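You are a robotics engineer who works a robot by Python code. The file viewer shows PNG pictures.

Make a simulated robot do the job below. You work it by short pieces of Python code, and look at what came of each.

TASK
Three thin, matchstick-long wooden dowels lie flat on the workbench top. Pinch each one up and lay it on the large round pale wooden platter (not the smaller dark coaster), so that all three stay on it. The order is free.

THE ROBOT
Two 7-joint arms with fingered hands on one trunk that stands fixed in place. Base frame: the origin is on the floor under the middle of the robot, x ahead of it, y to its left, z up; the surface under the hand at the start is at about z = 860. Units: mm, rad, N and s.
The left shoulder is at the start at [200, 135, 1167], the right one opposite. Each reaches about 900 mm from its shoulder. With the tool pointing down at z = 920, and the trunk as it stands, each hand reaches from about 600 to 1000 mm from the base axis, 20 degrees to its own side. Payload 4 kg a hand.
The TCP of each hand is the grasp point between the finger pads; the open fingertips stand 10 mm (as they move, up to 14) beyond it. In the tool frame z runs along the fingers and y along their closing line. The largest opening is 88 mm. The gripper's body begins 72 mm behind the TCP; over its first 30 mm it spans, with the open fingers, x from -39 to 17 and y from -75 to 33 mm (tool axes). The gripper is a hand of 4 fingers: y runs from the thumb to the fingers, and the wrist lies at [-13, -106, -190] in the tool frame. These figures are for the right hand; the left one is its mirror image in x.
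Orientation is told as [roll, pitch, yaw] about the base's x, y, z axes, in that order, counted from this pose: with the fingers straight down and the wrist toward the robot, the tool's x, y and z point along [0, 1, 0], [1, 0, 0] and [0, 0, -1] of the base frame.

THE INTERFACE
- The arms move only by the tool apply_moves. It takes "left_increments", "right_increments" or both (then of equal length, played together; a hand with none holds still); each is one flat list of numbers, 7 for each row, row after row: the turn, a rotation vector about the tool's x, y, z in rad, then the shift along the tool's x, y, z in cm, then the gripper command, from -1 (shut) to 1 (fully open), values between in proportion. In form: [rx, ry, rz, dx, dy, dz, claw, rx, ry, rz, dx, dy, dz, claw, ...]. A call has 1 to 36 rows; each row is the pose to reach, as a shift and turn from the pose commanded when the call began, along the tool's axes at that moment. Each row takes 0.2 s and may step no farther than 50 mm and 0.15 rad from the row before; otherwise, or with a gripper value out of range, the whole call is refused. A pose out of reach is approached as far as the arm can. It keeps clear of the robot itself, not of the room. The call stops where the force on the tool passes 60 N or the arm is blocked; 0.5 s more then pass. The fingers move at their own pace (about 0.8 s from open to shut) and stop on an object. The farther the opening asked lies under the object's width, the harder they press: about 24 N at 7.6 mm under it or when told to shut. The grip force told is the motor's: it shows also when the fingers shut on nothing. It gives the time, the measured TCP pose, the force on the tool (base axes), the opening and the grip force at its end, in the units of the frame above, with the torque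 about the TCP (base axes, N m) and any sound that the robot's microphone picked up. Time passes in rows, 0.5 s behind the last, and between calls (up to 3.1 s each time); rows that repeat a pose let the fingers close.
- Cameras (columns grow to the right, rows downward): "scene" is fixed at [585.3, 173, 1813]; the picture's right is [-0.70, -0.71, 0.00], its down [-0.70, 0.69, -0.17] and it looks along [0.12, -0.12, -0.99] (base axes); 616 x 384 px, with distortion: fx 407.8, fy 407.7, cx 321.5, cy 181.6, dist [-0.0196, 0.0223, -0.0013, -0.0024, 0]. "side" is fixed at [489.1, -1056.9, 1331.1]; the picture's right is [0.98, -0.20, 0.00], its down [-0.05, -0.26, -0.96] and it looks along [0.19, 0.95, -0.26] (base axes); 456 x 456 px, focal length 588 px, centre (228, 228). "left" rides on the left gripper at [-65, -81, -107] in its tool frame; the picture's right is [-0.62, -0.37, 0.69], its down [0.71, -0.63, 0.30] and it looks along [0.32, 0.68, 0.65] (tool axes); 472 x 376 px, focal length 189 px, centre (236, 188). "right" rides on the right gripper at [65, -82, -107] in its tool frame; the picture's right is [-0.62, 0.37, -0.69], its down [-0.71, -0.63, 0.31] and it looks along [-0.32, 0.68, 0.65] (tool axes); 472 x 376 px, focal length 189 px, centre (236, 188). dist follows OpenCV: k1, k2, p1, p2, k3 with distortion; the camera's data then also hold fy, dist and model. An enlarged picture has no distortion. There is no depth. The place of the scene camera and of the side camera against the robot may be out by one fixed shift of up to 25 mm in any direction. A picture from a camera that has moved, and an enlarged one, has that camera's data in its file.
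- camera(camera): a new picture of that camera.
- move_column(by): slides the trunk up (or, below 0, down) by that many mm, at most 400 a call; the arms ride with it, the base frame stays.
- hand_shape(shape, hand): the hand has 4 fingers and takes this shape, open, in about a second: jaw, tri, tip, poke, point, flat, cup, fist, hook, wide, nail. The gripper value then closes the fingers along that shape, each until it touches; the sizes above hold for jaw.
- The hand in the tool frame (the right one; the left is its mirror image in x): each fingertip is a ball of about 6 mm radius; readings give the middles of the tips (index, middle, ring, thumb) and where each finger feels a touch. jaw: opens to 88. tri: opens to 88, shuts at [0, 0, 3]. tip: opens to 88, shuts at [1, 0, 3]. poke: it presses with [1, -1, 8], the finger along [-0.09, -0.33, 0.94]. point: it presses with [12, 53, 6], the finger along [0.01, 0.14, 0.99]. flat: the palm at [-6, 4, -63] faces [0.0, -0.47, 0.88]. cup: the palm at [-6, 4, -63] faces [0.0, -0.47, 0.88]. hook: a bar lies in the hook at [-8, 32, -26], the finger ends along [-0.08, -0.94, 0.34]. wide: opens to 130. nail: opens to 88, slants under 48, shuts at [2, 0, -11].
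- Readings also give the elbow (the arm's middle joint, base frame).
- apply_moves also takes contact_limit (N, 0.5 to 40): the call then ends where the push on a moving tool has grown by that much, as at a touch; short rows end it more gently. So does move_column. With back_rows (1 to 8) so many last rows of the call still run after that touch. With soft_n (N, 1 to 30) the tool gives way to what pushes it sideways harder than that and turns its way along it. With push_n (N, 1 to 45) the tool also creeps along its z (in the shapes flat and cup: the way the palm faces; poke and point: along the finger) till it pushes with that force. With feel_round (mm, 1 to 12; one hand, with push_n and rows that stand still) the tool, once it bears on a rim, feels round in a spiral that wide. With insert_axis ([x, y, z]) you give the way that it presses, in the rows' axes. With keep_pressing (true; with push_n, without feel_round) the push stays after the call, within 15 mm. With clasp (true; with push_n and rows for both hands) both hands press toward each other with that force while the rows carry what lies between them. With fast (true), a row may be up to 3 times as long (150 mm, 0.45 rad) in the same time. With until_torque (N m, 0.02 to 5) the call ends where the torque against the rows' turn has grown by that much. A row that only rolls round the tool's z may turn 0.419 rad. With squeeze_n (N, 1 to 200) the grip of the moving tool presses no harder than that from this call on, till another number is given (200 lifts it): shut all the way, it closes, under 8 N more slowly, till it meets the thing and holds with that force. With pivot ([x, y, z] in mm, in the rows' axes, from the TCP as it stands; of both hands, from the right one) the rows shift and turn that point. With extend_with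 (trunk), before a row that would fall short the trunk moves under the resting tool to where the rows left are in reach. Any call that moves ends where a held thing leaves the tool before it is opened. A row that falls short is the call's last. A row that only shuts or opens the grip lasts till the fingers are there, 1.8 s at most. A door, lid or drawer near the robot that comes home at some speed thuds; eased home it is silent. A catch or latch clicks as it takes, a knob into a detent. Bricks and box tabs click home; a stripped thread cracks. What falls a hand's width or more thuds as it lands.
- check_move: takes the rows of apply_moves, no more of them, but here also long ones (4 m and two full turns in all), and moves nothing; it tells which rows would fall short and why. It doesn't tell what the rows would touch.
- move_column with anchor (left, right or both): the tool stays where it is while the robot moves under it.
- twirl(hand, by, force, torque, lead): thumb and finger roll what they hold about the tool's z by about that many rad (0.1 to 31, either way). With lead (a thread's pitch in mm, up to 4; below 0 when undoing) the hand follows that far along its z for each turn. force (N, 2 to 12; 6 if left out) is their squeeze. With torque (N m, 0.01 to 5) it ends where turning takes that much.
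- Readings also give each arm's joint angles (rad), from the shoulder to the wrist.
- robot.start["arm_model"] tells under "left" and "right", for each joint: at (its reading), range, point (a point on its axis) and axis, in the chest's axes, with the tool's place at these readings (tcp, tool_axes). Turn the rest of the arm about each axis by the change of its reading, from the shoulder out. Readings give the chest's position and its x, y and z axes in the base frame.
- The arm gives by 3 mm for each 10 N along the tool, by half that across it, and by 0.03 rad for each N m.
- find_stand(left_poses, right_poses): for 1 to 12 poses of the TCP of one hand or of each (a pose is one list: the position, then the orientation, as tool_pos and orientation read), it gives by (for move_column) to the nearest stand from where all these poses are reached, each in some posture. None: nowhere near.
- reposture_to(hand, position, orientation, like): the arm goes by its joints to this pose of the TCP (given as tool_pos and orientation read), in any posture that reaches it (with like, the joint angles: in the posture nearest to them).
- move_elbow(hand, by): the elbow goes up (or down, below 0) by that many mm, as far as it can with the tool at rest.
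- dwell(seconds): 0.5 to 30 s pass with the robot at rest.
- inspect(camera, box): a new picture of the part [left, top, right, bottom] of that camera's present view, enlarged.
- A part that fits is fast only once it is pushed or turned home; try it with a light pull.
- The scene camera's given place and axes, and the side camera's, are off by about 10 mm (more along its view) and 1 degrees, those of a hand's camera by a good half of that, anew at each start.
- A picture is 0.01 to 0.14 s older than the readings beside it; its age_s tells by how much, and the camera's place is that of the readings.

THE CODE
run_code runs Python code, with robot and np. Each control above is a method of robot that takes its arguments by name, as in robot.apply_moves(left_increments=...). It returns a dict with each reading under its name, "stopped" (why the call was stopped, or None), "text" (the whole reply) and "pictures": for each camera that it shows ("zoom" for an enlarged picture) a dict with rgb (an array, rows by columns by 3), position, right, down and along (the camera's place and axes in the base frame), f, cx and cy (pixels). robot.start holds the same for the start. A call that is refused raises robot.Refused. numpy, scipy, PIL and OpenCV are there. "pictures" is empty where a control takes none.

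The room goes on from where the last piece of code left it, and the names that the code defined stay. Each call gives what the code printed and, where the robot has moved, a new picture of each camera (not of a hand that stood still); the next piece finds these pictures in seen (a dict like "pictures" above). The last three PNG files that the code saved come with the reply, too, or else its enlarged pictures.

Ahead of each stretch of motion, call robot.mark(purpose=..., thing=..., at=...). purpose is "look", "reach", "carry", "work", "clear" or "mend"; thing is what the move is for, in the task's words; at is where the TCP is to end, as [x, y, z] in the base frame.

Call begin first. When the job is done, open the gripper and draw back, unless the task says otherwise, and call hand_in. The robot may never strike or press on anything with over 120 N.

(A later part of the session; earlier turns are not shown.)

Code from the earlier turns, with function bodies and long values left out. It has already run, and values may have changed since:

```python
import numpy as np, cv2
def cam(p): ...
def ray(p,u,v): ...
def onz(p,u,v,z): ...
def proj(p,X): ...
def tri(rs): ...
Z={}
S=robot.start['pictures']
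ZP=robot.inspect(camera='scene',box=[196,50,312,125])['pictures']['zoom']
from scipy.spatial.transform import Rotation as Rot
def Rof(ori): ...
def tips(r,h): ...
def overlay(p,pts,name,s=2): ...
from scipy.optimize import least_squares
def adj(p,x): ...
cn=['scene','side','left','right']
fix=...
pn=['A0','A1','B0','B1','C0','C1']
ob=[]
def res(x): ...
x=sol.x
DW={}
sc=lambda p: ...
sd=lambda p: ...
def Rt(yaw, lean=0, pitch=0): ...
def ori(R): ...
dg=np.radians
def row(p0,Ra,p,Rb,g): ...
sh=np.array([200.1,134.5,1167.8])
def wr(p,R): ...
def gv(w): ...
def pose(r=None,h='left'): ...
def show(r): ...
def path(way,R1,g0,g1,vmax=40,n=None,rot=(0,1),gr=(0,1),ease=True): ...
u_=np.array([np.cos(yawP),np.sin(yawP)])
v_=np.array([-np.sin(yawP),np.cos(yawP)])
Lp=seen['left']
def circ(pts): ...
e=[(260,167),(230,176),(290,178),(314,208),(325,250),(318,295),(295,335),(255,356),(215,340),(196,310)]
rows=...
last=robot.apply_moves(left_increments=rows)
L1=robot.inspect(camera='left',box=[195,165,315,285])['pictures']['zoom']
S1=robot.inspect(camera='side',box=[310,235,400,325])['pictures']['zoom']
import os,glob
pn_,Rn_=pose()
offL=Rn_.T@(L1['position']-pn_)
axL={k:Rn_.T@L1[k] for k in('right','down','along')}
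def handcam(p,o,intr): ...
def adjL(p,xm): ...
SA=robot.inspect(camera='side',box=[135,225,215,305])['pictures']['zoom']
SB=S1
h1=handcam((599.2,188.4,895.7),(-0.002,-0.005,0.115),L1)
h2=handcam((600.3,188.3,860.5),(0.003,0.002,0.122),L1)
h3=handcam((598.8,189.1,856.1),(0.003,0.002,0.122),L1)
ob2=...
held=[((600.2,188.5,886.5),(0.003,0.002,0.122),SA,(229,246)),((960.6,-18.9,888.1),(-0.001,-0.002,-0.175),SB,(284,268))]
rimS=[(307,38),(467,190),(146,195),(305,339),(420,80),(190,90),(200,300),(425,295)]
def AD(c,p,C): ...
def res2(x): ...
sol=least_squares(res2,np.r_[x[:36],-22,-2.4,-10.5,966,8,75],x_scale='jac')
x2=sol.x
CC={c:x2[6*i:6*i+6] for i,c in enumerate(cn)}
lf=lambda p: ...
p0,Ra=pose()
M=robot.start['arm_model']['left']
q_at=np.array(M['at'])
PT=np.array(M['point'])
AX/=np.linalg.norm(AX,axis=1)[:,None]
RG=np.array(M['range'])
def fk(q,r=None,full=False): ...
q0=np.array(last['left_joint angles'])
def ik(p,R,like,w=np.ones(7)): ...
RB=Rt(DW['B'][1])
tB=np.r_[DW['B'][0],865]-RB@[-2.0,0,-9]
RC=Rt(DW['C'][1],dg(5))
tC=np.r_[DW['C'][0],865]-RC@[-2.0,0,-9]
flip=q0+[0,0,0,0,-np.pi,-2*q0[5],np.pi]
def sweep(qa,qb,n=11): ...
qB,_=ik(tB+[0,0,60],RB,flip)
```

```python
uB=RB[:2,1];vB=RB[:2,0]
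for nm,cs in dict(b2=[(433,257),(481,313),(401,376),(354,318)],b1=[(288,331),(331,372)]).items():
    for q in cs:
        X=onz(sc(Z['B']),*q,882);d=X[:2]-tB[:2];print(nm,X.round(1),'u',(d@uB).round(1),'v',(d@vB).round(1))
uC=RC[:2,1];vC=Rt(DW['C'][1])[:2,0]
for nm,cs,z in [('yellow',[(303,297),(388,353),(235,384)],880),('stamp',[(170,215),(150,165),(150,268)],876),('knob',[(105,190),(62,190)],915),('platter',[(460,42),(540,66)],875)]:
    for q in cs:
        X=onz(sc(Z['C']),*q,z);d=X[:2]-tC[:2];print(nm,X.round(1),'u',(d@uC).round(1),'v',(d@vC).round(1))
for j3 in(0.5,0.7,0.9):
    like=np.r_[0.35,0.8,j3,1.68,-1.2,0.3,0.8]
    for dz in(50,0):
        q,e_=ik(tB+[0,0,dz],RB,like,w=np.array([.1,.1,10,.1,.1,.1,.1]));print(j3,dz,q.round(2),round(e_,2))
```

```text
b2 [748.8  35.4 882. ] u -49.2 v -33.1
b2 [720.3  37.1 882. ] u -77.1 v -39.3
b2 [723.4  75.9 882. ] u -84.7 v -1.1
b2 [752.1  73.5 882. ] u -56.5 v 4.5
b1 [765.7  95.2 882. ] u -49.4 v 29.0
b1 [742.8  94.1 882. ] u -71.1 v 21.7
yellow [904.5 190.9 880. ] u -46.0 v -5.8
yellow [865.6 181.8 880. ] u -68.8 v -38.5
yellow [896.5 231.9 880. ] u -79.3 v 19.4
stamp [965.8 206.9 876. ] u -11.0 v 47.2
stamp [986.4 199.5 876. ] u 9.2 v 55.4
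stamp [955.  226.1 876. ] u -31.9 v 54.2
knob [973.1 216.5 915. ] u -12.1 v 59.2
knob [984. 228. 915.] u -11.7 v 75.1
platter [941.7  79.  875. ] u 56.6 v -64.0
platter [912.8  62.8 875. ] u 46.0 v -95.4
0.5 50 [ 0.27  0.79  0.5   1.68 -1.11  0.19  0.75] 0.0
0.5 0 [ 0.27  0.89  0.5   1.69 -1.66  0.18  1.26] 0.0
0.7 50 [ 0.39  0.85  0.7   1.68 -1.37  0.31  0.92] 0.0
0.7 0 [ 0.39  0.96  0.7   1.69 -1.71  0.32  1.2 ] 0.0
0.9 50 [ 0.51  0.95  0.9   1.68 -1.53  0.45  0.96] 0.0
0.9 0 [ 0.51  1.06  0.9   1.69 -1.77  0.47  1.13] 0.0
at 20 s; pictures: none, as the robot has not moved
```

```python
hov=tB+[0,0,46]
qB,_=ik(hov,RB,np.r_[0.33,0.82,0.58,1.68,-1.25,0.25,0.85],w=np.array([.1,.1,10,.1,.1,.1,.1]));print(qB.round(2));sweep(q0,qB)
robot.mark(purpose='reach',thing='second wooden dowel',at=[float(a) for a in tB])
last=robot.reposture_to(hand='left',position=[float(a) for a in hov],orientation=[float(a) for a in ori(RB)],like=[float(a) for a in qB]);show(last)
L1=robot.inspect(camera='left',box=[195,165,315,285])['pictures']['zoom']
S1=robot.inspect(camera='side',box=[240,235,320,315])['pictures']['zoom']
Tp=tips(last,'left');a=np.r_[x2[28:30],865];b=np.r_[x2[30:32],865]
overlay(lf(L1),[Tp[0],Tp[3],a,b],'o1.png');overlay(sd(S1),[Tp[0],Tp[3],a,b],'o2.png')
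```

```text
[ 0.32  0.82  0.58  1.69 -1.27  0.23  0.87]
0.0 [960. -20. 900.] z [ 0.  0. -1.] cam [ 868.  -71. 1008.] elbow [ 557.  117. 1130.]
0.1 [986.   6. 926.] z [ 0.18  0.06 -0.98] cam [ 884.  -63. 1013.] elbow [ 553.  128. 1147.]
0.2 [1005.   14.  958.] z [ 0.35  0.07 -0.93] cam [ 891.  -58. 1025.] elbow [ 549.  139. 1164.]
0.3 [1013.    6.  986.] z [ 0.49  0.01 -0.87] cam [ 887.  -58. 1038.] elbow [ 544.  149. 1181.]
0.4 [1005.  -13. 1004.] z [ 0.55 -0.09 -0.83] cam [ 870.  -60. 1048.] elbow [ 537.  159. 1197.]
0.5 [ 984.  -34. 1006.] z [ 0.54 -0.19 -0.82] cam [ 843.  -61. 1052.] elbow [ 530.  168. 1214.]
0.6 [951. -46. 993.] z [ 0.44 -0.27 -0.86] cam [ 812.  -56. 1050.] elbow [ 521.  177. 1230.]
0.7 [911. -44. 970.] z [ 0.31 -0.27 -0.91] cam [ 781.  -45. 1044.] elbow [ 511.  185. 1245.]
0.8 [871. -25. 942.] z [ 0.17 -0.22 -0.96] cam [ 752.  -30. 1034.] elbow [ 501.  192. 1260.]
0.9 [834.  10. 918.] z [ 0.06 -0.12 -0.99] cam [ 728.  -10. 1022.] elbow [ 490.  199. 1275.]
1.0 [805.  54. 902.] z [ 0. -0. -1.] cam [ 709.   12. 1010.] elbow [ 477.  205. 1289.]
t 25.0 stopped None
  tool_pos [805.1, 54.1, 901.7]
  orientation [-0.002, 0.0, -0.281]
  wrist_force [-0.8, 1.1, -0.5]
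  gripper_width 21.7
  finger_force 0.1
  fingertips [[-1.7, 17.7, -9.6], [6.5, -2.7, -39.1], [20.9, -5.5, -46.6], [-1.3, -17.6, -11.1]]
  joint angles [0.295, 0.808, 0.539, 1.689, -1.22, 0.208, 0.84]
  elbow [477.2, 197.2, 1294.4]
  tips base [[821.6, 47.6, 911.3], [804.3, 61.2, 940.8], [805.6, 75.8, 948.3], [787.8, 57.8, 912.8]]
  | trunk travel left (down, up): [-522.0, 248.0]
at 25 s; pictures: scene, left, side, o1.png, o2.png
```

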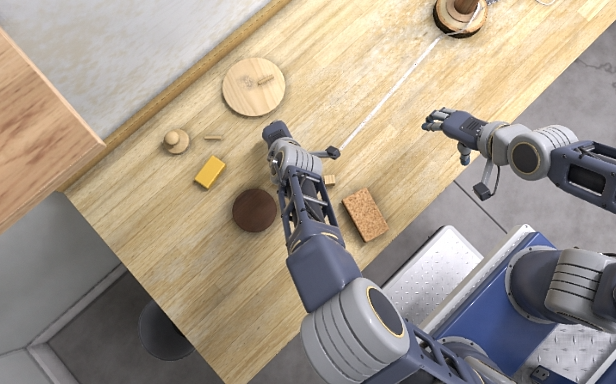

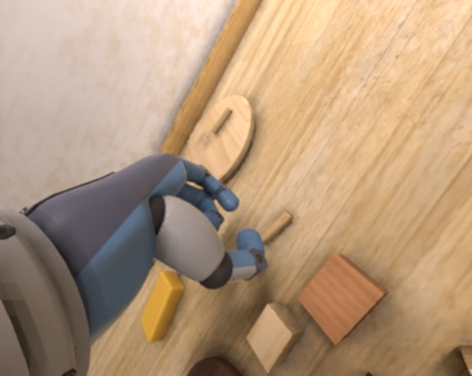

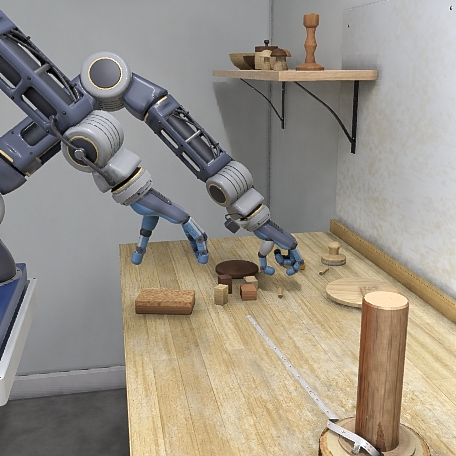

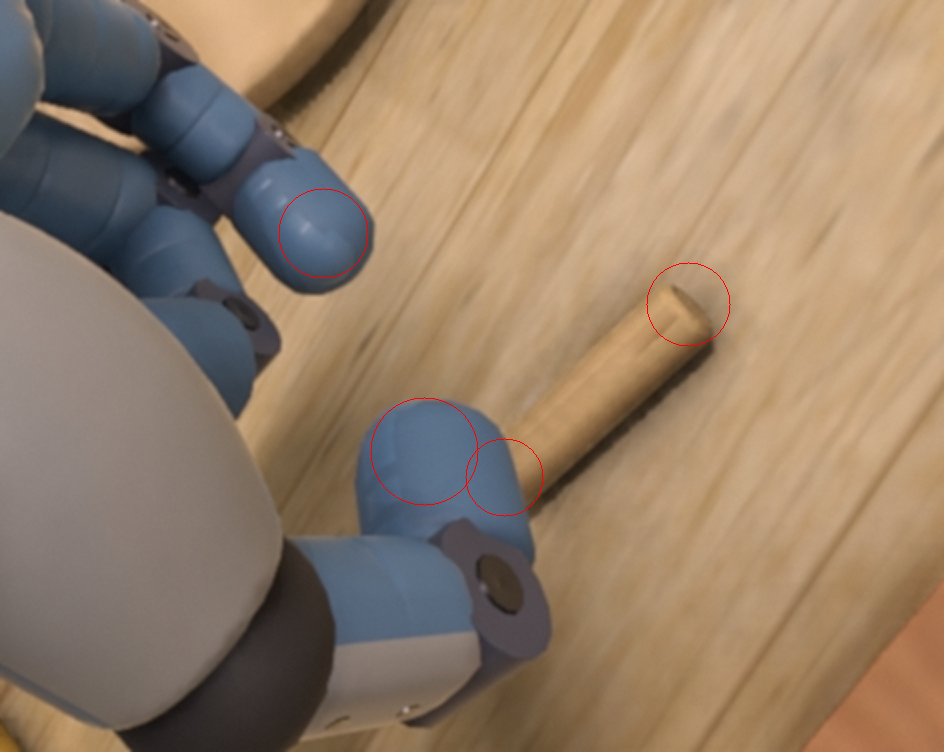

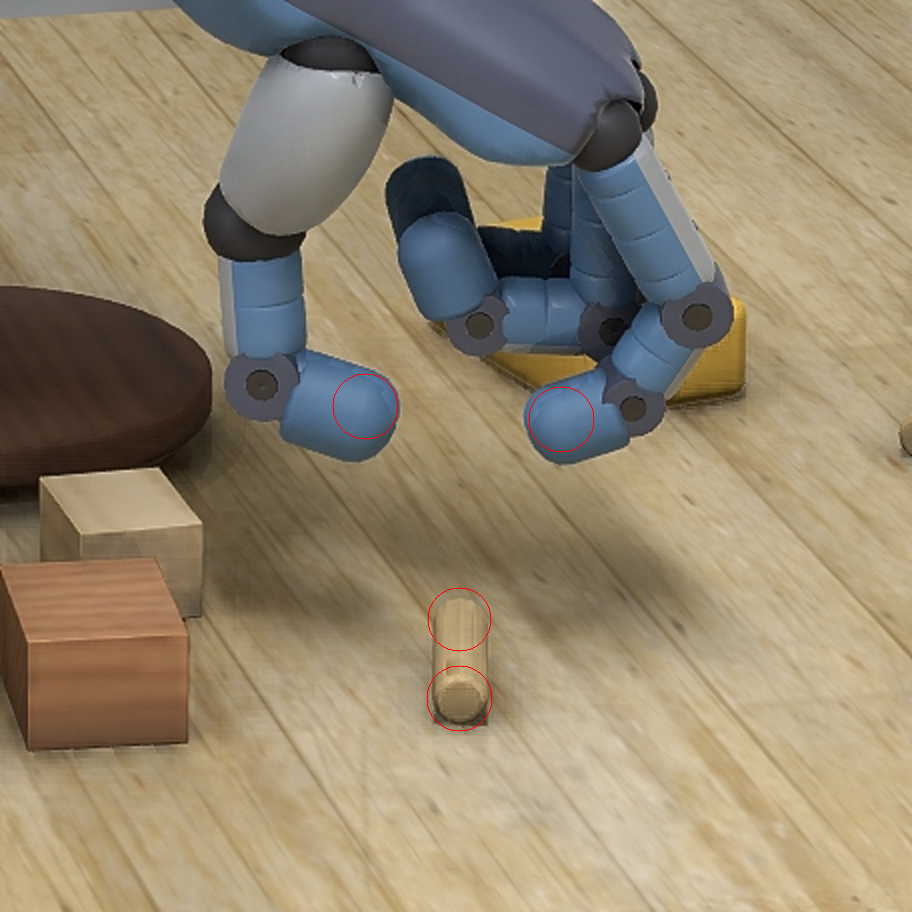

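```python
def pinch(t,R,w=22,zpre=858):
    global last
    last=robot.apply_moves(left_increments=path([(t[0],t[1],zpre)],R,gv(w),gv(w),n=6),squeeze_n=5);show(last)
    last=robot.apply_moves(left_increments=[0,0,0,0,0,0,gv(w)]*5+[0,0,0,0,0,0,-1]*3,push_n=3,squeeze_n=5);show(last)
def lift(n=4):
    global last
    p0,Ra=pose()
    last=robot.apply_moves(left_increments=[float(a) for i in range(1,n+1) for a in row(p0,Ra,p0+[0,0,8*i],Ra,-1)]);show(last)
pinch(tB,RB)
if 3.5<last['left_gripper_width']<14:
    robot.mark(purpose='carry',thing='second wooden dowel to the pale platter',at=[970.,40.,871.])
    lift()
L1=robot.inspect(camera='left',box=[195,165,315,285])['pictures']['zoom']
S1=robot.inspect(camera='side',box=[240,235,320,315])['pictures']['zoom']
C1=robot.inspect(camera='scene',box=[196,50,312,125])['pictures']['zoom']
```

```text
t 26.6 stopped None
  tool_pos [804.1, 53.8, 858.2]
  orientation [-0.004, 0.0, -0.281]
  wrist_force [-0.7, -1.2, -0.1]
  gripper_width 21.7
  finger_force 0.1
  fingertips [[-1.7, 17.7, -9.6], [6.5, -2.7, -39.1], [20.9, -5.5, -46.6], [-1.3, -17.6, -11.1]]
  joint angles [0.07, 0.833, 0.211, 1.691, -1.299, -0.002, 1.04]
  elbow [490.7, 149.7, 1285.9]
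  tips base [[820.6, 47.3, 867.8], [803.4, 60.9, 897.3], [804.7, 75.6, 904.7], [786.8, 57.5, 869.3]]
  | left joints allow a turn about the tool's z of: [0.0, -2.443]
  | trunk travel left (down, up): [-522.0, 248.0]
t 28.7 stopped None
  tool_pos [804.1, 52.9, 855.0]
  orientation [-0.002, 0.0, -0.281]
  wrist_force [0.5, -0.7, 1.5]
  gripper_width 9.2
  finger_force 4.8
  fingertips [[-3.2, 7.1, -11.4], [6.5, -2.7, -39.1], [20.5, -7.0, -46.1], [-2.4, -12.8, -12.4]]
  joint angles [0.038, 0.834, 0.166, 1.691, -1.283, -0.03, 1.045]
  elbow [491.5, 141.4, 1281.4]
  tips base [[810.0, 47.9, 866.4], [803.3, 60.0, 894.1], [803.1, 74.6, 901.1], [791.1, 54.2, 867.4]]
  | left_touch: [[-4.3, 5.4, -8.1], -, -, [-1.1, -9.3, -9.0]]
  | left joints allow a turn about the tool's z of: [0.0, -2.443]
  | trunk travel left (down, up): [-522.0, 248.0]
t 30.0 stopped None
  tool_pos [805.7, 54.5, 886.0]
  orientation [-0.002, 0.0, -0.281]
  wrist_force [0.6, 0.2, -0.2]
  gripper_width 4.7
  finger_force 5.3
  fingertips [[-4.1, 6.0, -9.5], [7.2, -3.7, -46.8], [20.5, -5.3, -54.4], [-0.5, -12.6, -12.4]]
  joint angles [0.236, 0.817, 0.45, 1.691, -1.258, 0.148, 0.906]
  elbow [480.1, 185.0, 1291.6]
  tips base [[810.3, 48.9, 895.5], [804.2, 62.5, 932.8], [806.3, 75.8, 940.4], [793.5, 57.5, 898.4]]
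  | left_touch: [[-3.6, 3.7, -10.7], -, -, [-1.3, -7.0, -11.1]]
  | left joints allow a turn about the tool's z of: [1.92, -2.443]
  | trunk travel left (down, up): [-522.0, 248.0]
at 30 s; pictures: scene, left, side, 148_zoom.png, 149_zoom.png, 150_zoom.png
```

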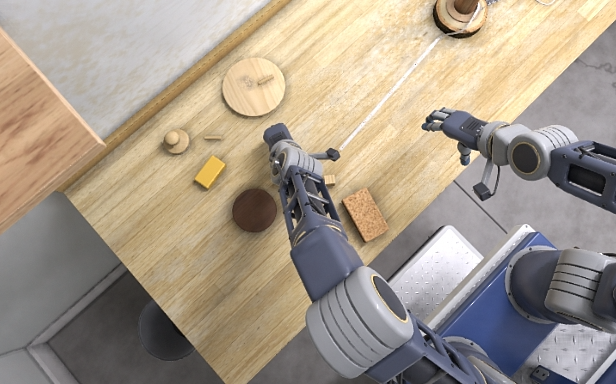

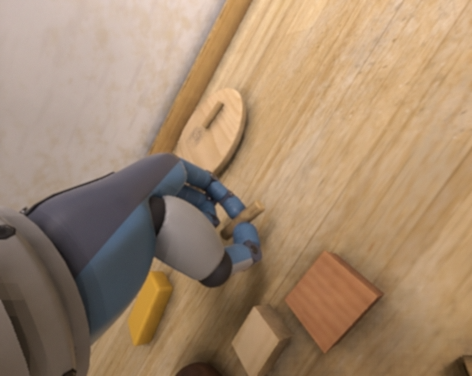

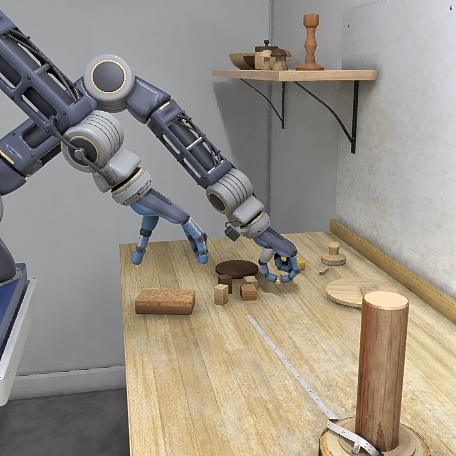

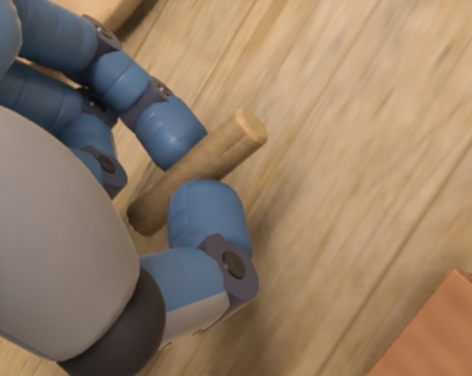

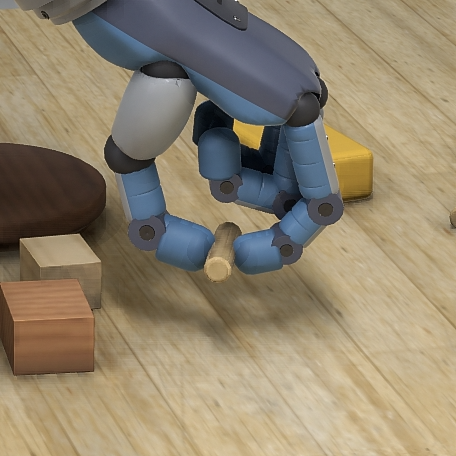

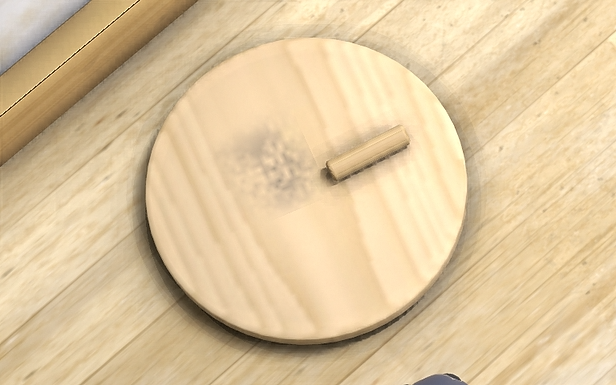

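```python
PC=x2[39:41]
for q in[(332,171),(406,136)]:
    X=onz(sc(C1),*q,880);print(X.round(1),((X[:2]-PC)@u_).round(1),((X[:2]-PC)@v_).round(1))
P3=PC-34*u_+7*v_;R3=Rt(dg(-7));t3=np.r_[P3,0]-R3@[-2.4,-2.5,0];print(P3,t3)
rows=path([(812,53,925),(t3[0]-5,t3[1],940),(t3[0],t3[1],880)],R3,-1,-1,vmax=30)
p0,Ra=pose();print([(p0+Ra@np.array(r[3:6])*10).round(0).tolist() for r in np.array(rows).reshape(-1,7)])
chk=robot.check_move(left_increments=rows)['text'];print(chk)
def setdown(t,R):
    global last
    p0,Ra=pose();zs=[z for z in(877,874,872,870,868,866,864) if z<p0[2]-1]
    last=robot.apply_moves(left_increments=[float(a) for z in zs for a in row(p0,Ra,(t[0],t[1],z),R,-1)],contact_limit=2.5);show(last)
if chk.startswith('every row'):
    robot.mark(purpose='carry',thing='second wooden dowel to the pale platter',at=[float(t3[0]),float(t3[1]),871.])
    last=robot.apply_moves(left_increments=rows);show(last)
    if last['left_gripper_width']>3 and not last['stopped']: setdown(t3,R3)
L1=robot.inspect(camera='left',box=[195,150,335,290])['pictures']['zoom']
S1=robot.inspect(camera='side',box=[310,235,400,325])['pictures']['zoom']
```

```text
[961.8  -4.8 880. ] -1.4 -12.8
[951.  -41.4 880. ] -5.7 -50.7
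[933.086631   20.2986215] [935.86048281  22.3760589    0.        ]
[[807.0, 54.0, 891.0], [816.0, 52.0, 902.0], [834.0, 47.0, 913.0], [860.0, 41.0, 919.0], [888.0, 34.0, 919.0], [913.0, 27.0, 912.0], [930.0, 24.0, 898.0], [935.0, 22.0, 885.0], [936.0, 22.0, 880.0]]
every row is in reach
left fingertips at the last pose, as now bent (base frame): [[941.0, 17.0, 890.0], [933.0, 29.0, 927.0], [933.0, 43.0, 934.0], [923.0, 22.0, 892.0]]
t 32.2 stopped None
  tool_pos [936.1, 22.0, 879.5]
  orientation [0.008, 0.001, -0.12]
  wrist_force [-0.1, -0.1, -0.5]
  gripper_width 4.7
  finger_force 4.7
  fingertips [[-4.1, 6.0, -9.5], [7.2, -3.7, -46.8], [20.5, -5.3, -54.4], [-0.5, -12.6, -12.4]]
  joint angles [0.138, 1.199, 0.675, 0.967, -1.061, 0.585, 0.586]
  elbow [546.4, 161.8, 1169.9]
  tips base [[941.6, 17.1, 889.0], [933.3, 29.2, 926.4], [933.3, 42.5, 934.1], [923.5, 22.9, 891.9]]
  | left_touch: [[-2.9, 2.9, -10.1], -, -, [-2.6, -7.7, -11.3]]
  | left joints allow a turn about the tool's z of: [0.698, -0.873]
  | trunk travel left (down, up): [-522.0, 248.0]
t 33.9 stopped stopped in row 6 (left hand): the force on the tool changed by as much as was asked; the commanded pose now lies on the row's line, as far along as the tool got
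  tool_pos [933.7, 22.0, 870.6]
  orientation [-0.007, 0.002, -0.12]
  wrist_force [-0.1, 0.6, 1.4]
  gripper_width 4.8
  finger_force 4.6
  fingertips [[-3.0, 5.9, -11.0], [7.2, -3.7, -46.8], [20.5, -4.0, -53.6], [-2.8, -12.0, -11.3]]
  joint angles [0.141, 1.208, 0.668, 0.976, -1.059, 0.562, 0.592]
  elbow [548.1, 159.7, 1165.8]
  tips base [[939.2, 18.4, 881.6], [931.0, 29.9, 917.4], [932.3, 43.2, 924.1], [921.5, 20.7, 881.9]]
  | left_touch: [[-3.4, 3.5, -9.9], -, -, [-1.9, -7.3, -10.0]]
  | left joints allow a turn about the tool's z of: [0.698, -0.873]
  | trunk travel left (down, up): [-522.0, 248.0]
  | stopped in row 6 (left hand): the force on the tool changed by as much as was asked; the commanded pose now lies on the row's line, as far along as the tool got
at 34 s; pictures: scene, left, side, 155_zoom.png, 156_zoom.png
```

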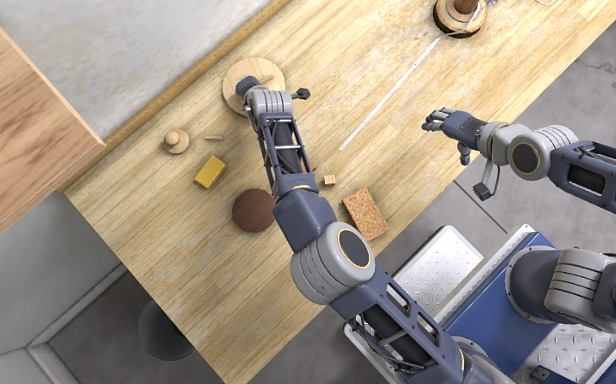

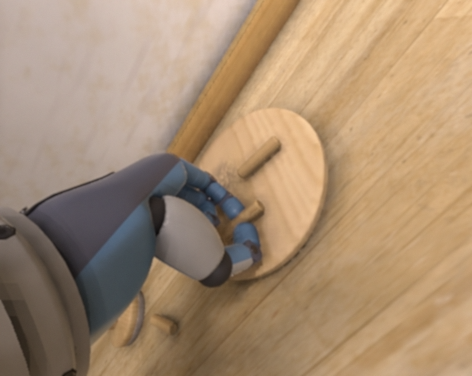

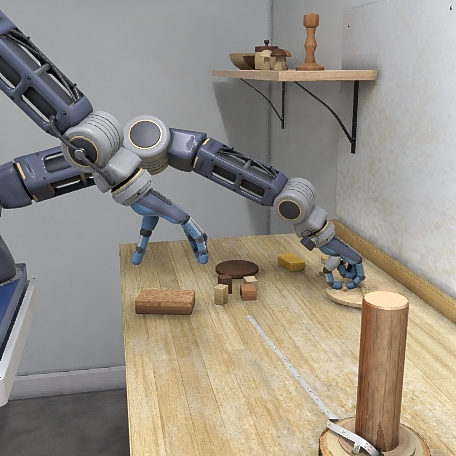

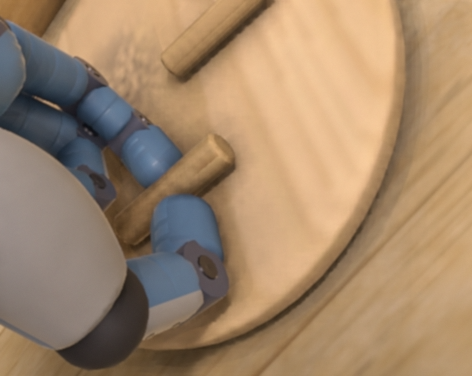

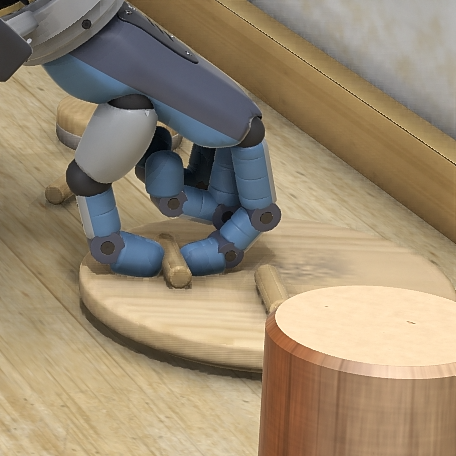

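```python
def release(w=20,up=(0.5,1.6,2.8)):
    global last
    p0,Ra=pose()
    rows=[0,0,0,0,0,0,gv(13)]+[0,0,0,0,0,0,gv(w)]+[0,0,0,0,0,0,gv(w)]+[float(a) for d in up for a in row(p0,Ra,p0+[0,0,10*d],Ra,gv(w))]
    last=robot.apply_moves(left_increments=rows);show(last)
p0,Ra=pose()
robot.mark(purpose='clear',thing='second wooden dowel on the platter',at=[float(p0[0]),float(p0[1]),899.])
release()
RC=Rt(dg(-45),dg(6));Rc0=Rt(DW['C'][1])
tC=np.r_[DW['C'][0],865]+Rc0@[2.5,2,0]-RC@[-2.0,0,-9];print(tC)
rows=path([(938,60,920),(tC[0],tC[1]-15,920),(tC[0],tC[1],897)],RC,gv(20),gv(20),vmax=30)
chk=robot.check_move(left_increments=rows+row(*pose(),(tC[0],tC[1],852),RC,gv(20)))['text'];print(chk)
if chk.startswith('every row') and 'left_touch' not in last['text']:
    robot.mark(purpose='reach',thing='third wooden dowel',at=[float(a) for a in tC])
    last=robot.apply_moves(left_increments=rows);show(last)
L1=robot.inspect(camera='left',box=[195,150,365,320])['pictures']['zoom']
S1=robot.inspect(camera='side',box=[275,220,355,300])['pictures']['zoom']
Tp=tips(last,'left');a=np.r_[x2[32:34],865];b=np.r_[x2[34:36],865]
overlay(lf(L1),[Tp[0],Tp[3],a,b],'o1.png');overlay(sd(S1),[Tp[0],Tp[3],a,b],'o2.png')
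```

```text
t 36.1 stopped None
  tool_pos [935.7, 23.4, 899.1]
  orientation [-0.007, 0.002, -0.12]
  wrist_force [0.0, -0.8, 0.2]
  gripper_width 19.4
  finger_force 0.1
  fingertips [[-2.1, 15.6, -10.0], [7.6, -2.5, -39.5], [21.1, -5.7, -46.6], [-1.7, -17.2, -10.6]]
  joint angles [0.148, 1.171, 0.693, 0.967, -1.026, 0.607, 0.555]
  elbow [546.1, 162.2, 1178.8]
  tips base [[951.0, 19.5, 909.1], [934.2, 31.5, 938.6], [932.7, 45.3, 945.6], [918.5, 23.8, 909.7]]
  | left joints allow a turn about the tool's z of: [0.698, -0.873]
  | trunk travel left (down, up): [-522.0, 248.0]
[945.84491262 164.98228367 856.25835987]
every row is in reach
left fingertips at the last pose, as now bent (base frame): [[955.0, 151.0, 862.0], [945.0, 168.0, 893.0], [952.0, 180.0, 902.0], [931.0, 174.0, 863.0]]
t 38.3 stopped None
  tool_pos [944.5, 165.2, 896.5]
  orientation [0.11, 0.005, -0.783]
  wrist_force [-0.1, 0.5, -0.3]
  gripper_width 19.4
  finger_force 0.1
  fingertips [[-2.1, 15.6, -10.0], [7.6, -2.5, -39.5], [21.1, -5.7, -46.6], [-1.7, -17.2, -10.6]]
  joint angles [0.414, 1.424, 1.183, 0.616, -0.803, 0.913, -0.81]
  elbow [541.3, 251.9, 1106.2]
  tips base [[953.3, 151.9, 906.1], [945.1, 169.1, 936.6], [951.8, 180.3, 945.2], [930.3, 175.3, 906.9]]
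  | left joints allow a turn about the tool's z of: [0.0, -1.92]
  | trunk travel left (down, up): [-522.0, 248.0]
at 38 s; pictures: scene, left, side, o1.png, o2.png
```

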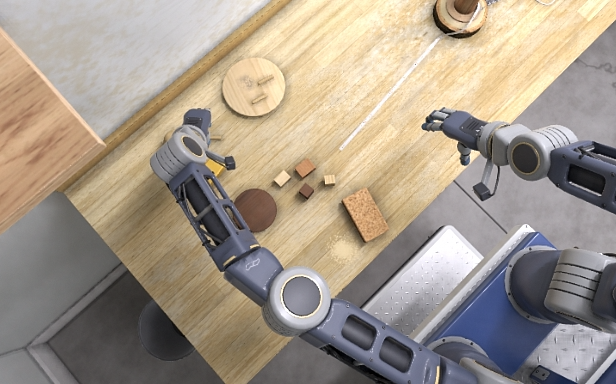

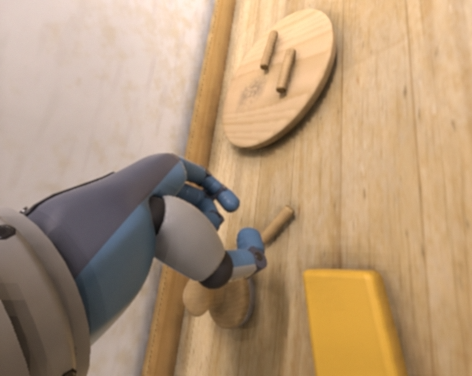

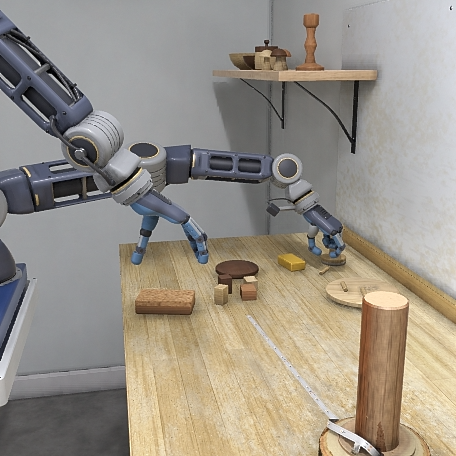

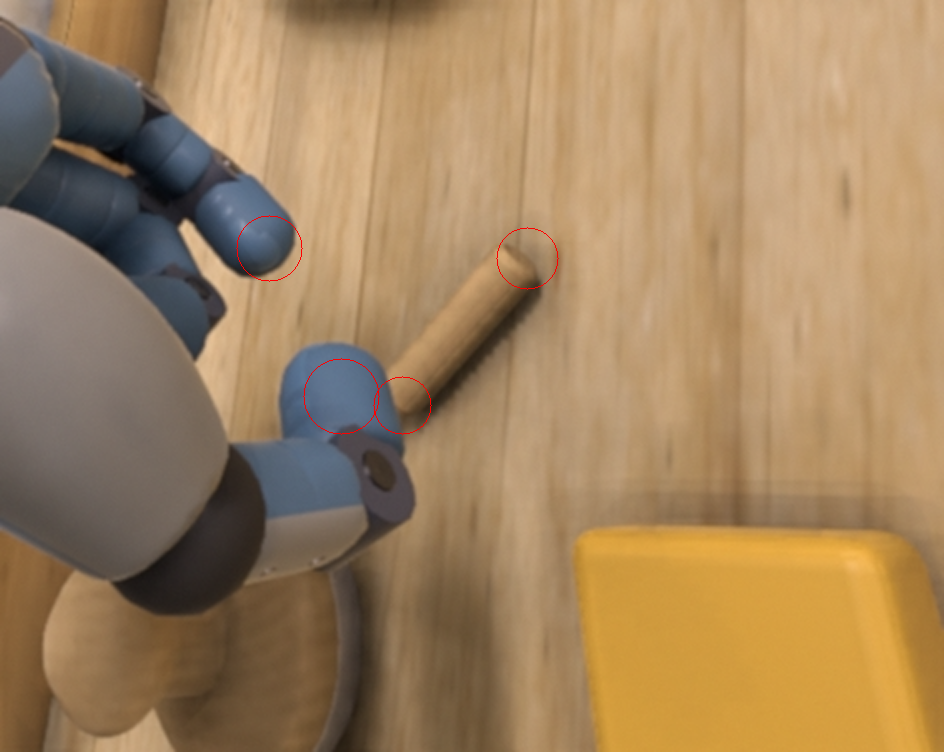

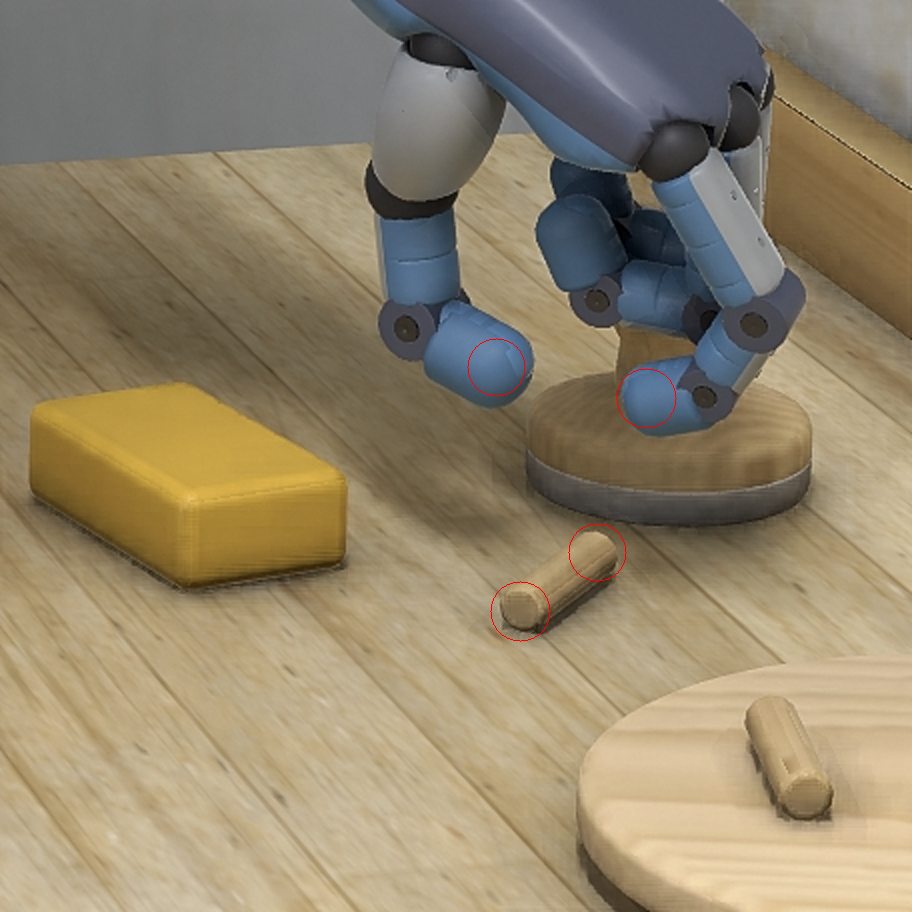

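```python
Ry=Rt(dg(-45));X=onz(lf(L1),289,267,880);d=X-tC;cu,cv_=d@Ry[:,1],d@Ry[:,0];print('yellow corner',X.round(1),cu,cv_)
print('near end',onz(lf(L1),259,133,865),b)
C1=robot.inspect(camera='scene',box=[196,50,312,125])['pictures']['zoom']
if cu<-45 or cv_<-10:
    pinch(tC,RC,w=20)
    if 3.5<last['left_gripper_width']<14:
        robot.mark(purpose='carry',thing='third wooden dowel to the pale platter',at=[966.,47.,871.])
        lift()
L1=robot.inspect(camera='left',box=[195,150,365,320])['pictures']['zoom']
S1=robot.inspect(camera='side',box=[275,220,355,300])['pictures']['zoom']
```

```text
yellow corner [905.3 190.4 880. ] -46.665334427473795 -10.68148370066573
near end [928.70730449 148.58571138 865.        ] [926.84219911 147.09670308 865.        ]
t 39.8 stopped None
  tool_pos [948.0, 163.7, 858.3]
  orientation [0.1, -0.005, -0.784]
  wrist_force [0.4, -0.9, 0.1]
  gripper_width 19.4
  finger_force 0.0
  fingertips [[-2.1, 15.6, -10.0], [7.6, -2.5, -39.5], [21.1, -5.7, -46.6], [-1.7, -17.2, -10.6]]
  joint angles [0.403, 1.487, 1.176, 0.586, -0.792, 0.874, -0.852]
  elbow [543.3, 245.1, 1082.1]
  tips base [[956.8, 150.5, 868.1], [948.6, 168.2, 898.3], [955.3, 179.5, 906.7], [933.8, 173.9, 868.6]]
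  | left joints allow a turn about the tool's z of: [0.0, -1.92]
  | trunk travel left (down, up): [-522.0, 248.0]
t 41.9 stopped None
  tool_pos [947.3, 164.4, 854.8]
  orientation [0.1, -0.005, -0.784]
  wrist_force [0.6, 0.1, 2.2]
  gripper_width 8.3
  finger_force 4.8
  fingertips [[-3.3, 6.9, -11.1], [6.6, -2.9, -41.4], [20.5, -6.1, -47.4], [-2.2, -11.3, -12.3]]
  joint angles [0.4, 1.496, 1.175, 0.576, -0.789, 0.873, -0.859]
  elbow [544.4, 240.7, 1080.1]
  tips base [[949.0, 156.5, 865.5], [946.8, 168.3, 896.6], [953.9, 180.0, 904.0], [936.8, 170.0, 866.8]]
  | left_touch: [[-3.9, 5.7, -8.2], -, -, [-2.5, -6.8, -12.1]]
  | left joints allow a turn about the tool's z of: [0.0, -1.92]
  | trunk travel left (down, up): [-522.0, 248.0]
t 43.2 stopped None
  tool_pos [948.3, 164.1, 886.2]
  orientation [0.1, -0.005, -0.784]
  wrist_force [-0.7, 0.1, 0.4]
  gripper_width 5.6
  finger_force 4.7
  fingertips [[-3.3, 6.9, -11.1], [6.9, -2.2, -47.9], [20.2, -4.4, -52.7], [-2.0, -10.8, -11.9]]
  joint angles [0.401, 1.445, 1.171, 0.583, -0.773, 0.909, -0.84]
  elbow [545.8, 243.8, 1098.8]
  tips base [[950.0, 156.2, 896.9], [948.0, 167.3, 934.5], [955.5, 177.9, 940.6], [938.4, 169.5, 897.8]]
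  | left_touch: [[-3.5, 2.7, -10.8], -, -, [-2.1, -6.7, -11.2]]
  | left joints allow a turn about the tool's z of: [0.0, -1.92]
  | trunk travel left (down, up): [-522.0, 248.0]
at 43 s; pictures: scene, left, side, 164_zoom.png, 168_zoom.png, 169_zoom.png
```

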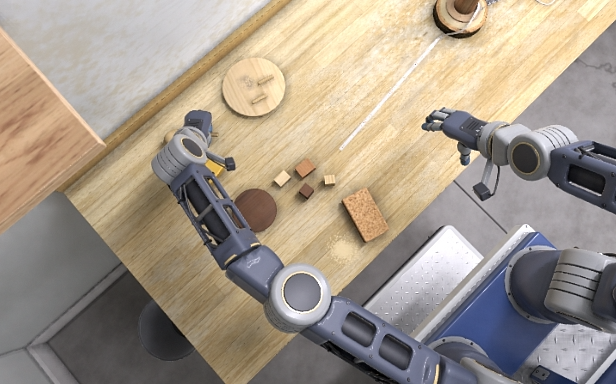

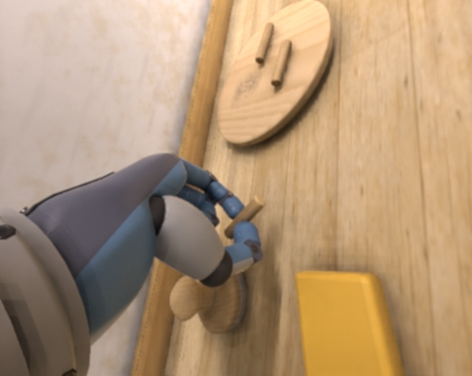

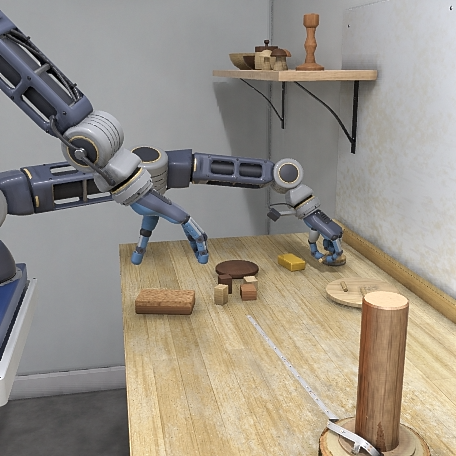

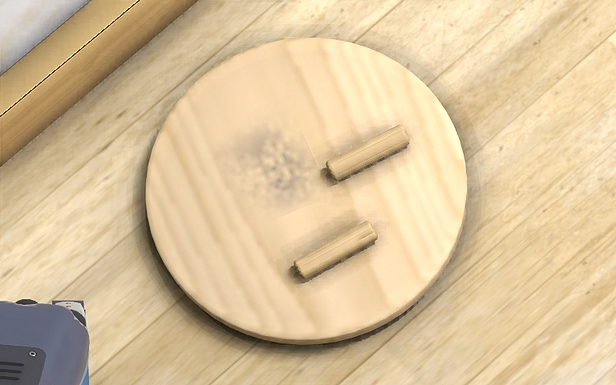

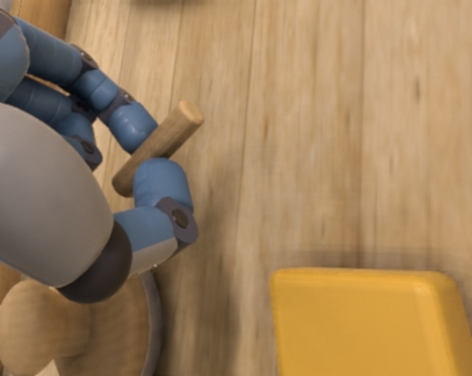

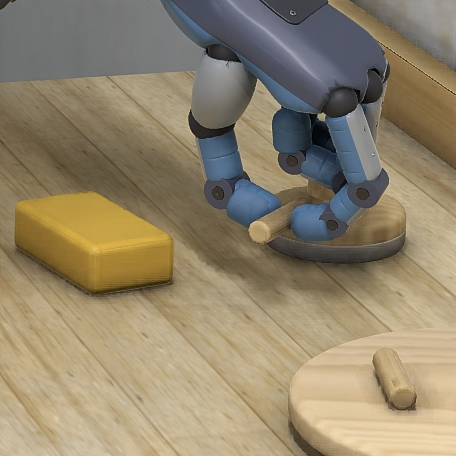

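```python
d1=[onz(sc(C1),*q,880)[:2] for q in[(332,171),(406,136)]];d2=[onz(sc(C1),*q,880)[:2] for q in[(298,269),(373,231)]]
print(d1,d2,PC)
def segd(a,b,c,d):
    s=np.linspace(0,1,25)[:,None];P=a+(b-a)*s;Q=c+(d-c)*s
    return np.linalg.norm(P[:,None]-Q[None],axis=2).min()
shz=np.array([200.1,134.5,1066.])
best=[]
for yaw in range(-40,-4,5):
    R=Rt(dg(yaw),dg(6));Ry=Rt(dg(yaw));uu,vv=Ry[:2,1],Ry[:2,0]
    for px in range(945,985,3):
        for py in range(25,58,3):
            P=np.array([px,py],float);t=np.r_[P,882]-R@[-2.6,-2,-11]
            reach=np.linalg.norm(wr(t,R)-shz)
            if reach>675: continue
            f=(P-38*uu,P+35*uu);dw=(P-23*vv,P+18*vv)
            cl=min(min(segd(*f,*d)-9 for d in(d1,d2)),min(segd(*dw,*d)-8 for d in(d1,d2)))
            edge=74.5-max(np.linalg.norm(q-PC) for q in dw)
            best.append((min(cl,edge-6),round(cl,1),round(edge,1),yaw,px,py,round(reach)))
best.sort(reverse=True)
for b_ in best[:10]: print(b_)
```

```text
[array([961.75605083,  -4.82133149]), array([950.96456609, -41.4138667 ])] [array([936.97292639,  38.58001054]), array([926.95619004,   1.13997952])] [965.35455736   7.50092918]
(np.float64(11.26010123172567), np.float64(11.3), np.float64(18.5), -25, 969, 46, 675)
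(np.float64(10.449267926014805), np.float64(10.5), np.float64(16.4), -25, 963, 49, 669)
(np.float64(10.101344857839777), np.float64(12.7), np.float64(16.1), -25, 966, 49, 672)
(np.float64(9.99596626594926), np.float64(10.0), np.float64(19.1), -25, 966, 46, 672)
(np.float64(9.728319020548792), np.float64(9.7), np.float64(16.0), -20, 963, 49, 666)
(np.float64(9.691786503446345), np.float64(10.7), np.float64(15.7), -20, 966, 49, 669)
(np.float64(9.602475854240708), np.float64(14.0), np.float64(15.6), -25, 969, 49, 675)
(np.float64(9.269798194208775), np.float64(11.8), np.float64(15.3), -20, 969, 49, 672)
(np.float64(9.265520437472805), np.float64(9.3), np.float64(20.0), -30, 963, 46, 672)
(np.float64(9.031610383772467), np.float64(9.4), np.float64(15.0), -15, 969, 49, 670)
at 43 s; pictures: none, as the robot has not moved
```

```python
R1=Rt(dg(-26),dg(6));t1=np.r_[966,46.5,882]-R1@[-2.6,-2,-11];print(t1)
rows=path([(949,150,912),(t1[0]-1,t1[1]+10,922),(t1[0],t1[1],882)],R1,-1,-1,vmax=28)
p0,Ra=pose();print([(p0+Ra@np.array(r[3:6])*10).round(0).tolist() for r in np.array(rows).reshape(-1,7)])
chk=robot.check_move(left_increments=rows+row(p0,Ra,(t1[0],t1[1],864),R1,-1))['text'];print(chk)
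if chk.startswith('every row'):
    robot.mark(purpose='carry',thing='third wooden dowel to the pale platter',at=[float(t1[0]),float(t1[1]),871.])
    last=robot.apply_moves(left_increments=rows);show(last)
    if last['left_gripper_width']>3 and not last['stopped']: setdown(t1,R1)
L1=robot.inspect(camera='left',box=[195,130,355,290])['pictures']['zoom']
S1=robot.inspect(camera='side',box=[310,235,400,325])['pictures']['zoom']
```

```text
[969.43515421  48.9807658  871.33203316]
[[949.0, 161.0, 890.0], [950.0, 149.0, 899.0], [954.0, 129.0, 906.0], [959.0, 104.0, 909.0], [964.0, 79.0, 906.0], [968.0, 60.0, 898.0], [969.0, 51.0, 887.0], [969.0, 49.0, 882.0]]
every row is in reach
left fingertips at the last pose, as now bent (base frame): [[972.0, 42.0, 875.0], [967.0, 52.0, 913.0], [971.0, 64.0, 919.0], [956.0, 51.0, 876.0]]
t 45.4 stopped None
  tool_pos [968.3, 49.4, 881.2]
  orientation [0.109, 0.001, -0.457]
  wrist_force [-0.5, -0.3, 0.6]
  gripper_width 5.6
  finger_force 4.9
  fingertips [[-3.3, 6.9, -11.1], [6.9, -2.2, -47.9], [20.2, -4.4, -52.7], [-2.0, -10.8, -11.9]]
  joint angles [0.154, 1.368, 0.867, 0.625, -0.874, 0.71, -0.169]
  elbow [556.3, 163.3, 1113.8]
  tips base [[972.5, 42.3, 891.9], [967.1, 51.8, 929.6], [970.7, 64.2, 935.8], [957.2, 51.2, 892.8]]
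  | left_touch: [[-3.4, 2.4, -9.4], -, -, [-1.9, -7.1, -10.4]]
  | left joints allow a turn about the tool's z of: [0.175, -1.047]
  | trunk travel left (down, up): [-522.0, 248.0]
t 47.0 stopped stopped in row 6 (left hand): the force on the tool changed by as much as was asked; the commanded pose now lies on the row's line, as far along as the tool got
  tool_pos [970.2, 48.0, 871.7]
  orientation [0.105, -0.006, -0.455]
  wrist_force [1.4, 0.2, 1.5]
  gripper_width 5.6
  finger_force 5.0
  fingertips [[-3.3, 6.9, -11.1], [6.9, -2.2, -47.9], [20.2, -4.4, -52.7], [-2.0, -10.8, -11.9]]
  joint angles [0.154, 1.382, 0.864, 0.625, -0.873, 0.688, -0.171]
  elbow [556.6, 161.9, 1112.3]
  tips base [[974.4, 41.0, 882.4], [968.8, 50.7, 920.0], [972.4, 63.2, 926.2], [959.0, 49.9, 883.3]]
  | left_touch: [[-2.1, 2.2, -10.1], -, -, [-1.8, -7.5, -11.5]]
  | left joints allow a turn about the tool's z of: [0.175, -1.047]
  | trunk travel left (down, up): [-522.0, 248.0]
  | stopped in row 6 (left hand): the force on the tool changed by as much as was asked; the commanded pose now lies on the row's line, as far along as the tool got
at 47 s; pictures: scene, left, side, 174_zoom.png, 175_zoom.png
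```

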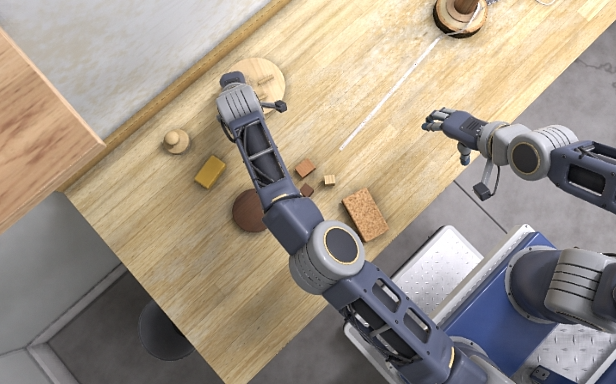

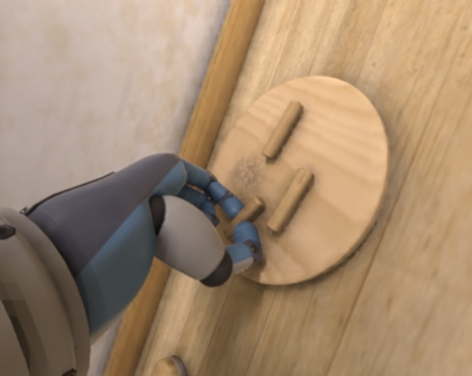

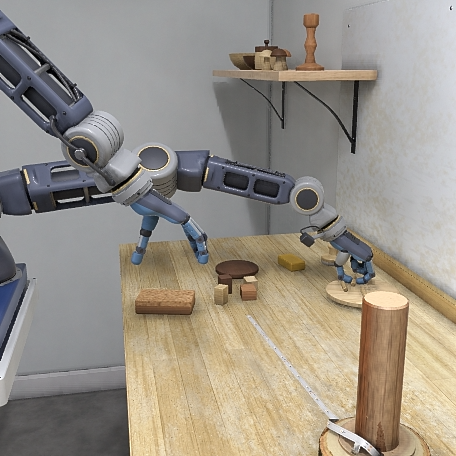

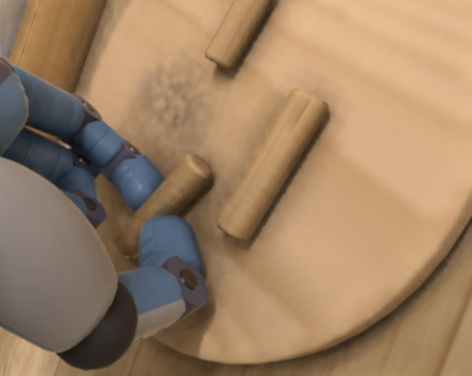

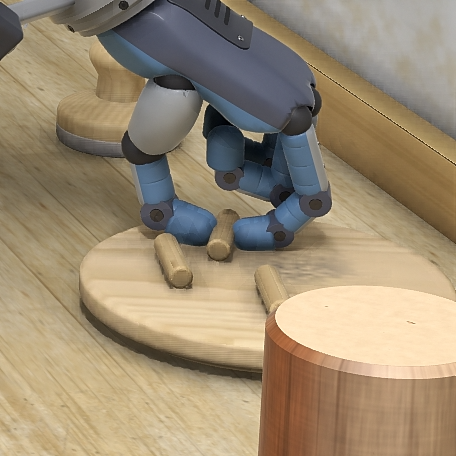

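```python
robot.mark(purpose='clear',thing='third wooden dowel on the platter',at=[760.,150.,1010.])
release()
if 'left_touch' not in last['text']:
    p0,Ra=pose()
    rows=path([(p0[0]-10,p0[1]+5,975),(760,150,1010)],Rt(dg(-10)),gv(20),1,vmax=42,gr=(0.3,0.9))
    chk=robot.check_move(left_increments=rows)['text'];print(chk)
    if chk.startswith('every row'):
        last=robot.apply_moves(left_increments=rows);show(last)
C2=robot.inspect(camera='scene',box=[196,50,312,125])['pictures']['zoom']
S2=robot.inspect(camera='side',box=[310,235,400,325])['pictures']['zoom']
C3=robot.inspect(camera='scene',box=[150,45,400,280])['pictures']['zoom']
```

```text
t 49.2 stopped None
  tool_pos [969.8, 48.5, 900.6]
  orientation [0.105, -0.006, -0.455]
  wrist_force [-0.1, 0.6, -0.2]
  gripper_width 21.0
  finger_force 0.1
  fingertips [[-2.1, 16.2, -10.4], [7.7, -3.2, -39.9], [20.8, -5.8, -45.7], [-1.9, -17.1, -12.1]]
  joint angles [0.152, 1.342, 0.869, 0.618, -0.855, 0.73, -0.178]
  elbow [559.2, 158.2, 1125.6]
  tips base [[982.9, 38.6, 910.8], [968.2, 53.1, 941.1], [971.3, 65.5, 948.2], [953.0, 53.2, 912.3]]
  | left joints allow a turn about the tool's z of: [0.175, -1.047]
  | trunk travel left (down, up): [-522.0, 248.0]
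every row is in reach
left fingertips at the last pose, as now bent (base frame): [[775.0, 145.0, 1020.0], [758.0, 157.0, 1049.0], [757.0, 172.0, 1056.0], [742.0, 151.0, 1022.0]]
t 51.7 stopped None
  tool_pos [759.8, 151.1, 1008.5]
  orientation [0.004, 0.003, -0.175]
  wrist_force [1.4, 0.3, 0.2]
  gripper_width 83.4
  finger_force 0.1
  fingertips [[0.9, 50.6, 2.5], [7.7, -3.2, -39.9], [20.8, -5.8, -45.7], [-0.2, -50.3, 1.7]]
  joint angles [0.691, 0.572, 0.801, 1.817, -0.77, 0.337, 0.375]
  elbow [385.3, 253.8, 1356.6]
  tips base [[809.8, 143.2, 1005.9], [758.1, 159.1, 1048.4], [757.8, 172.4, 1054.3], [710.2, 159.7, 1007.0]]
  | left joints allow a turn about the tool's z of: [2.269, -2.793]
  | trunk travel left (down, up): [-522.0, 248.0]
at 52 s; pictures: scene, left, side, 180_zoom.png, 181_zoom.png, 182_zoom.png
```

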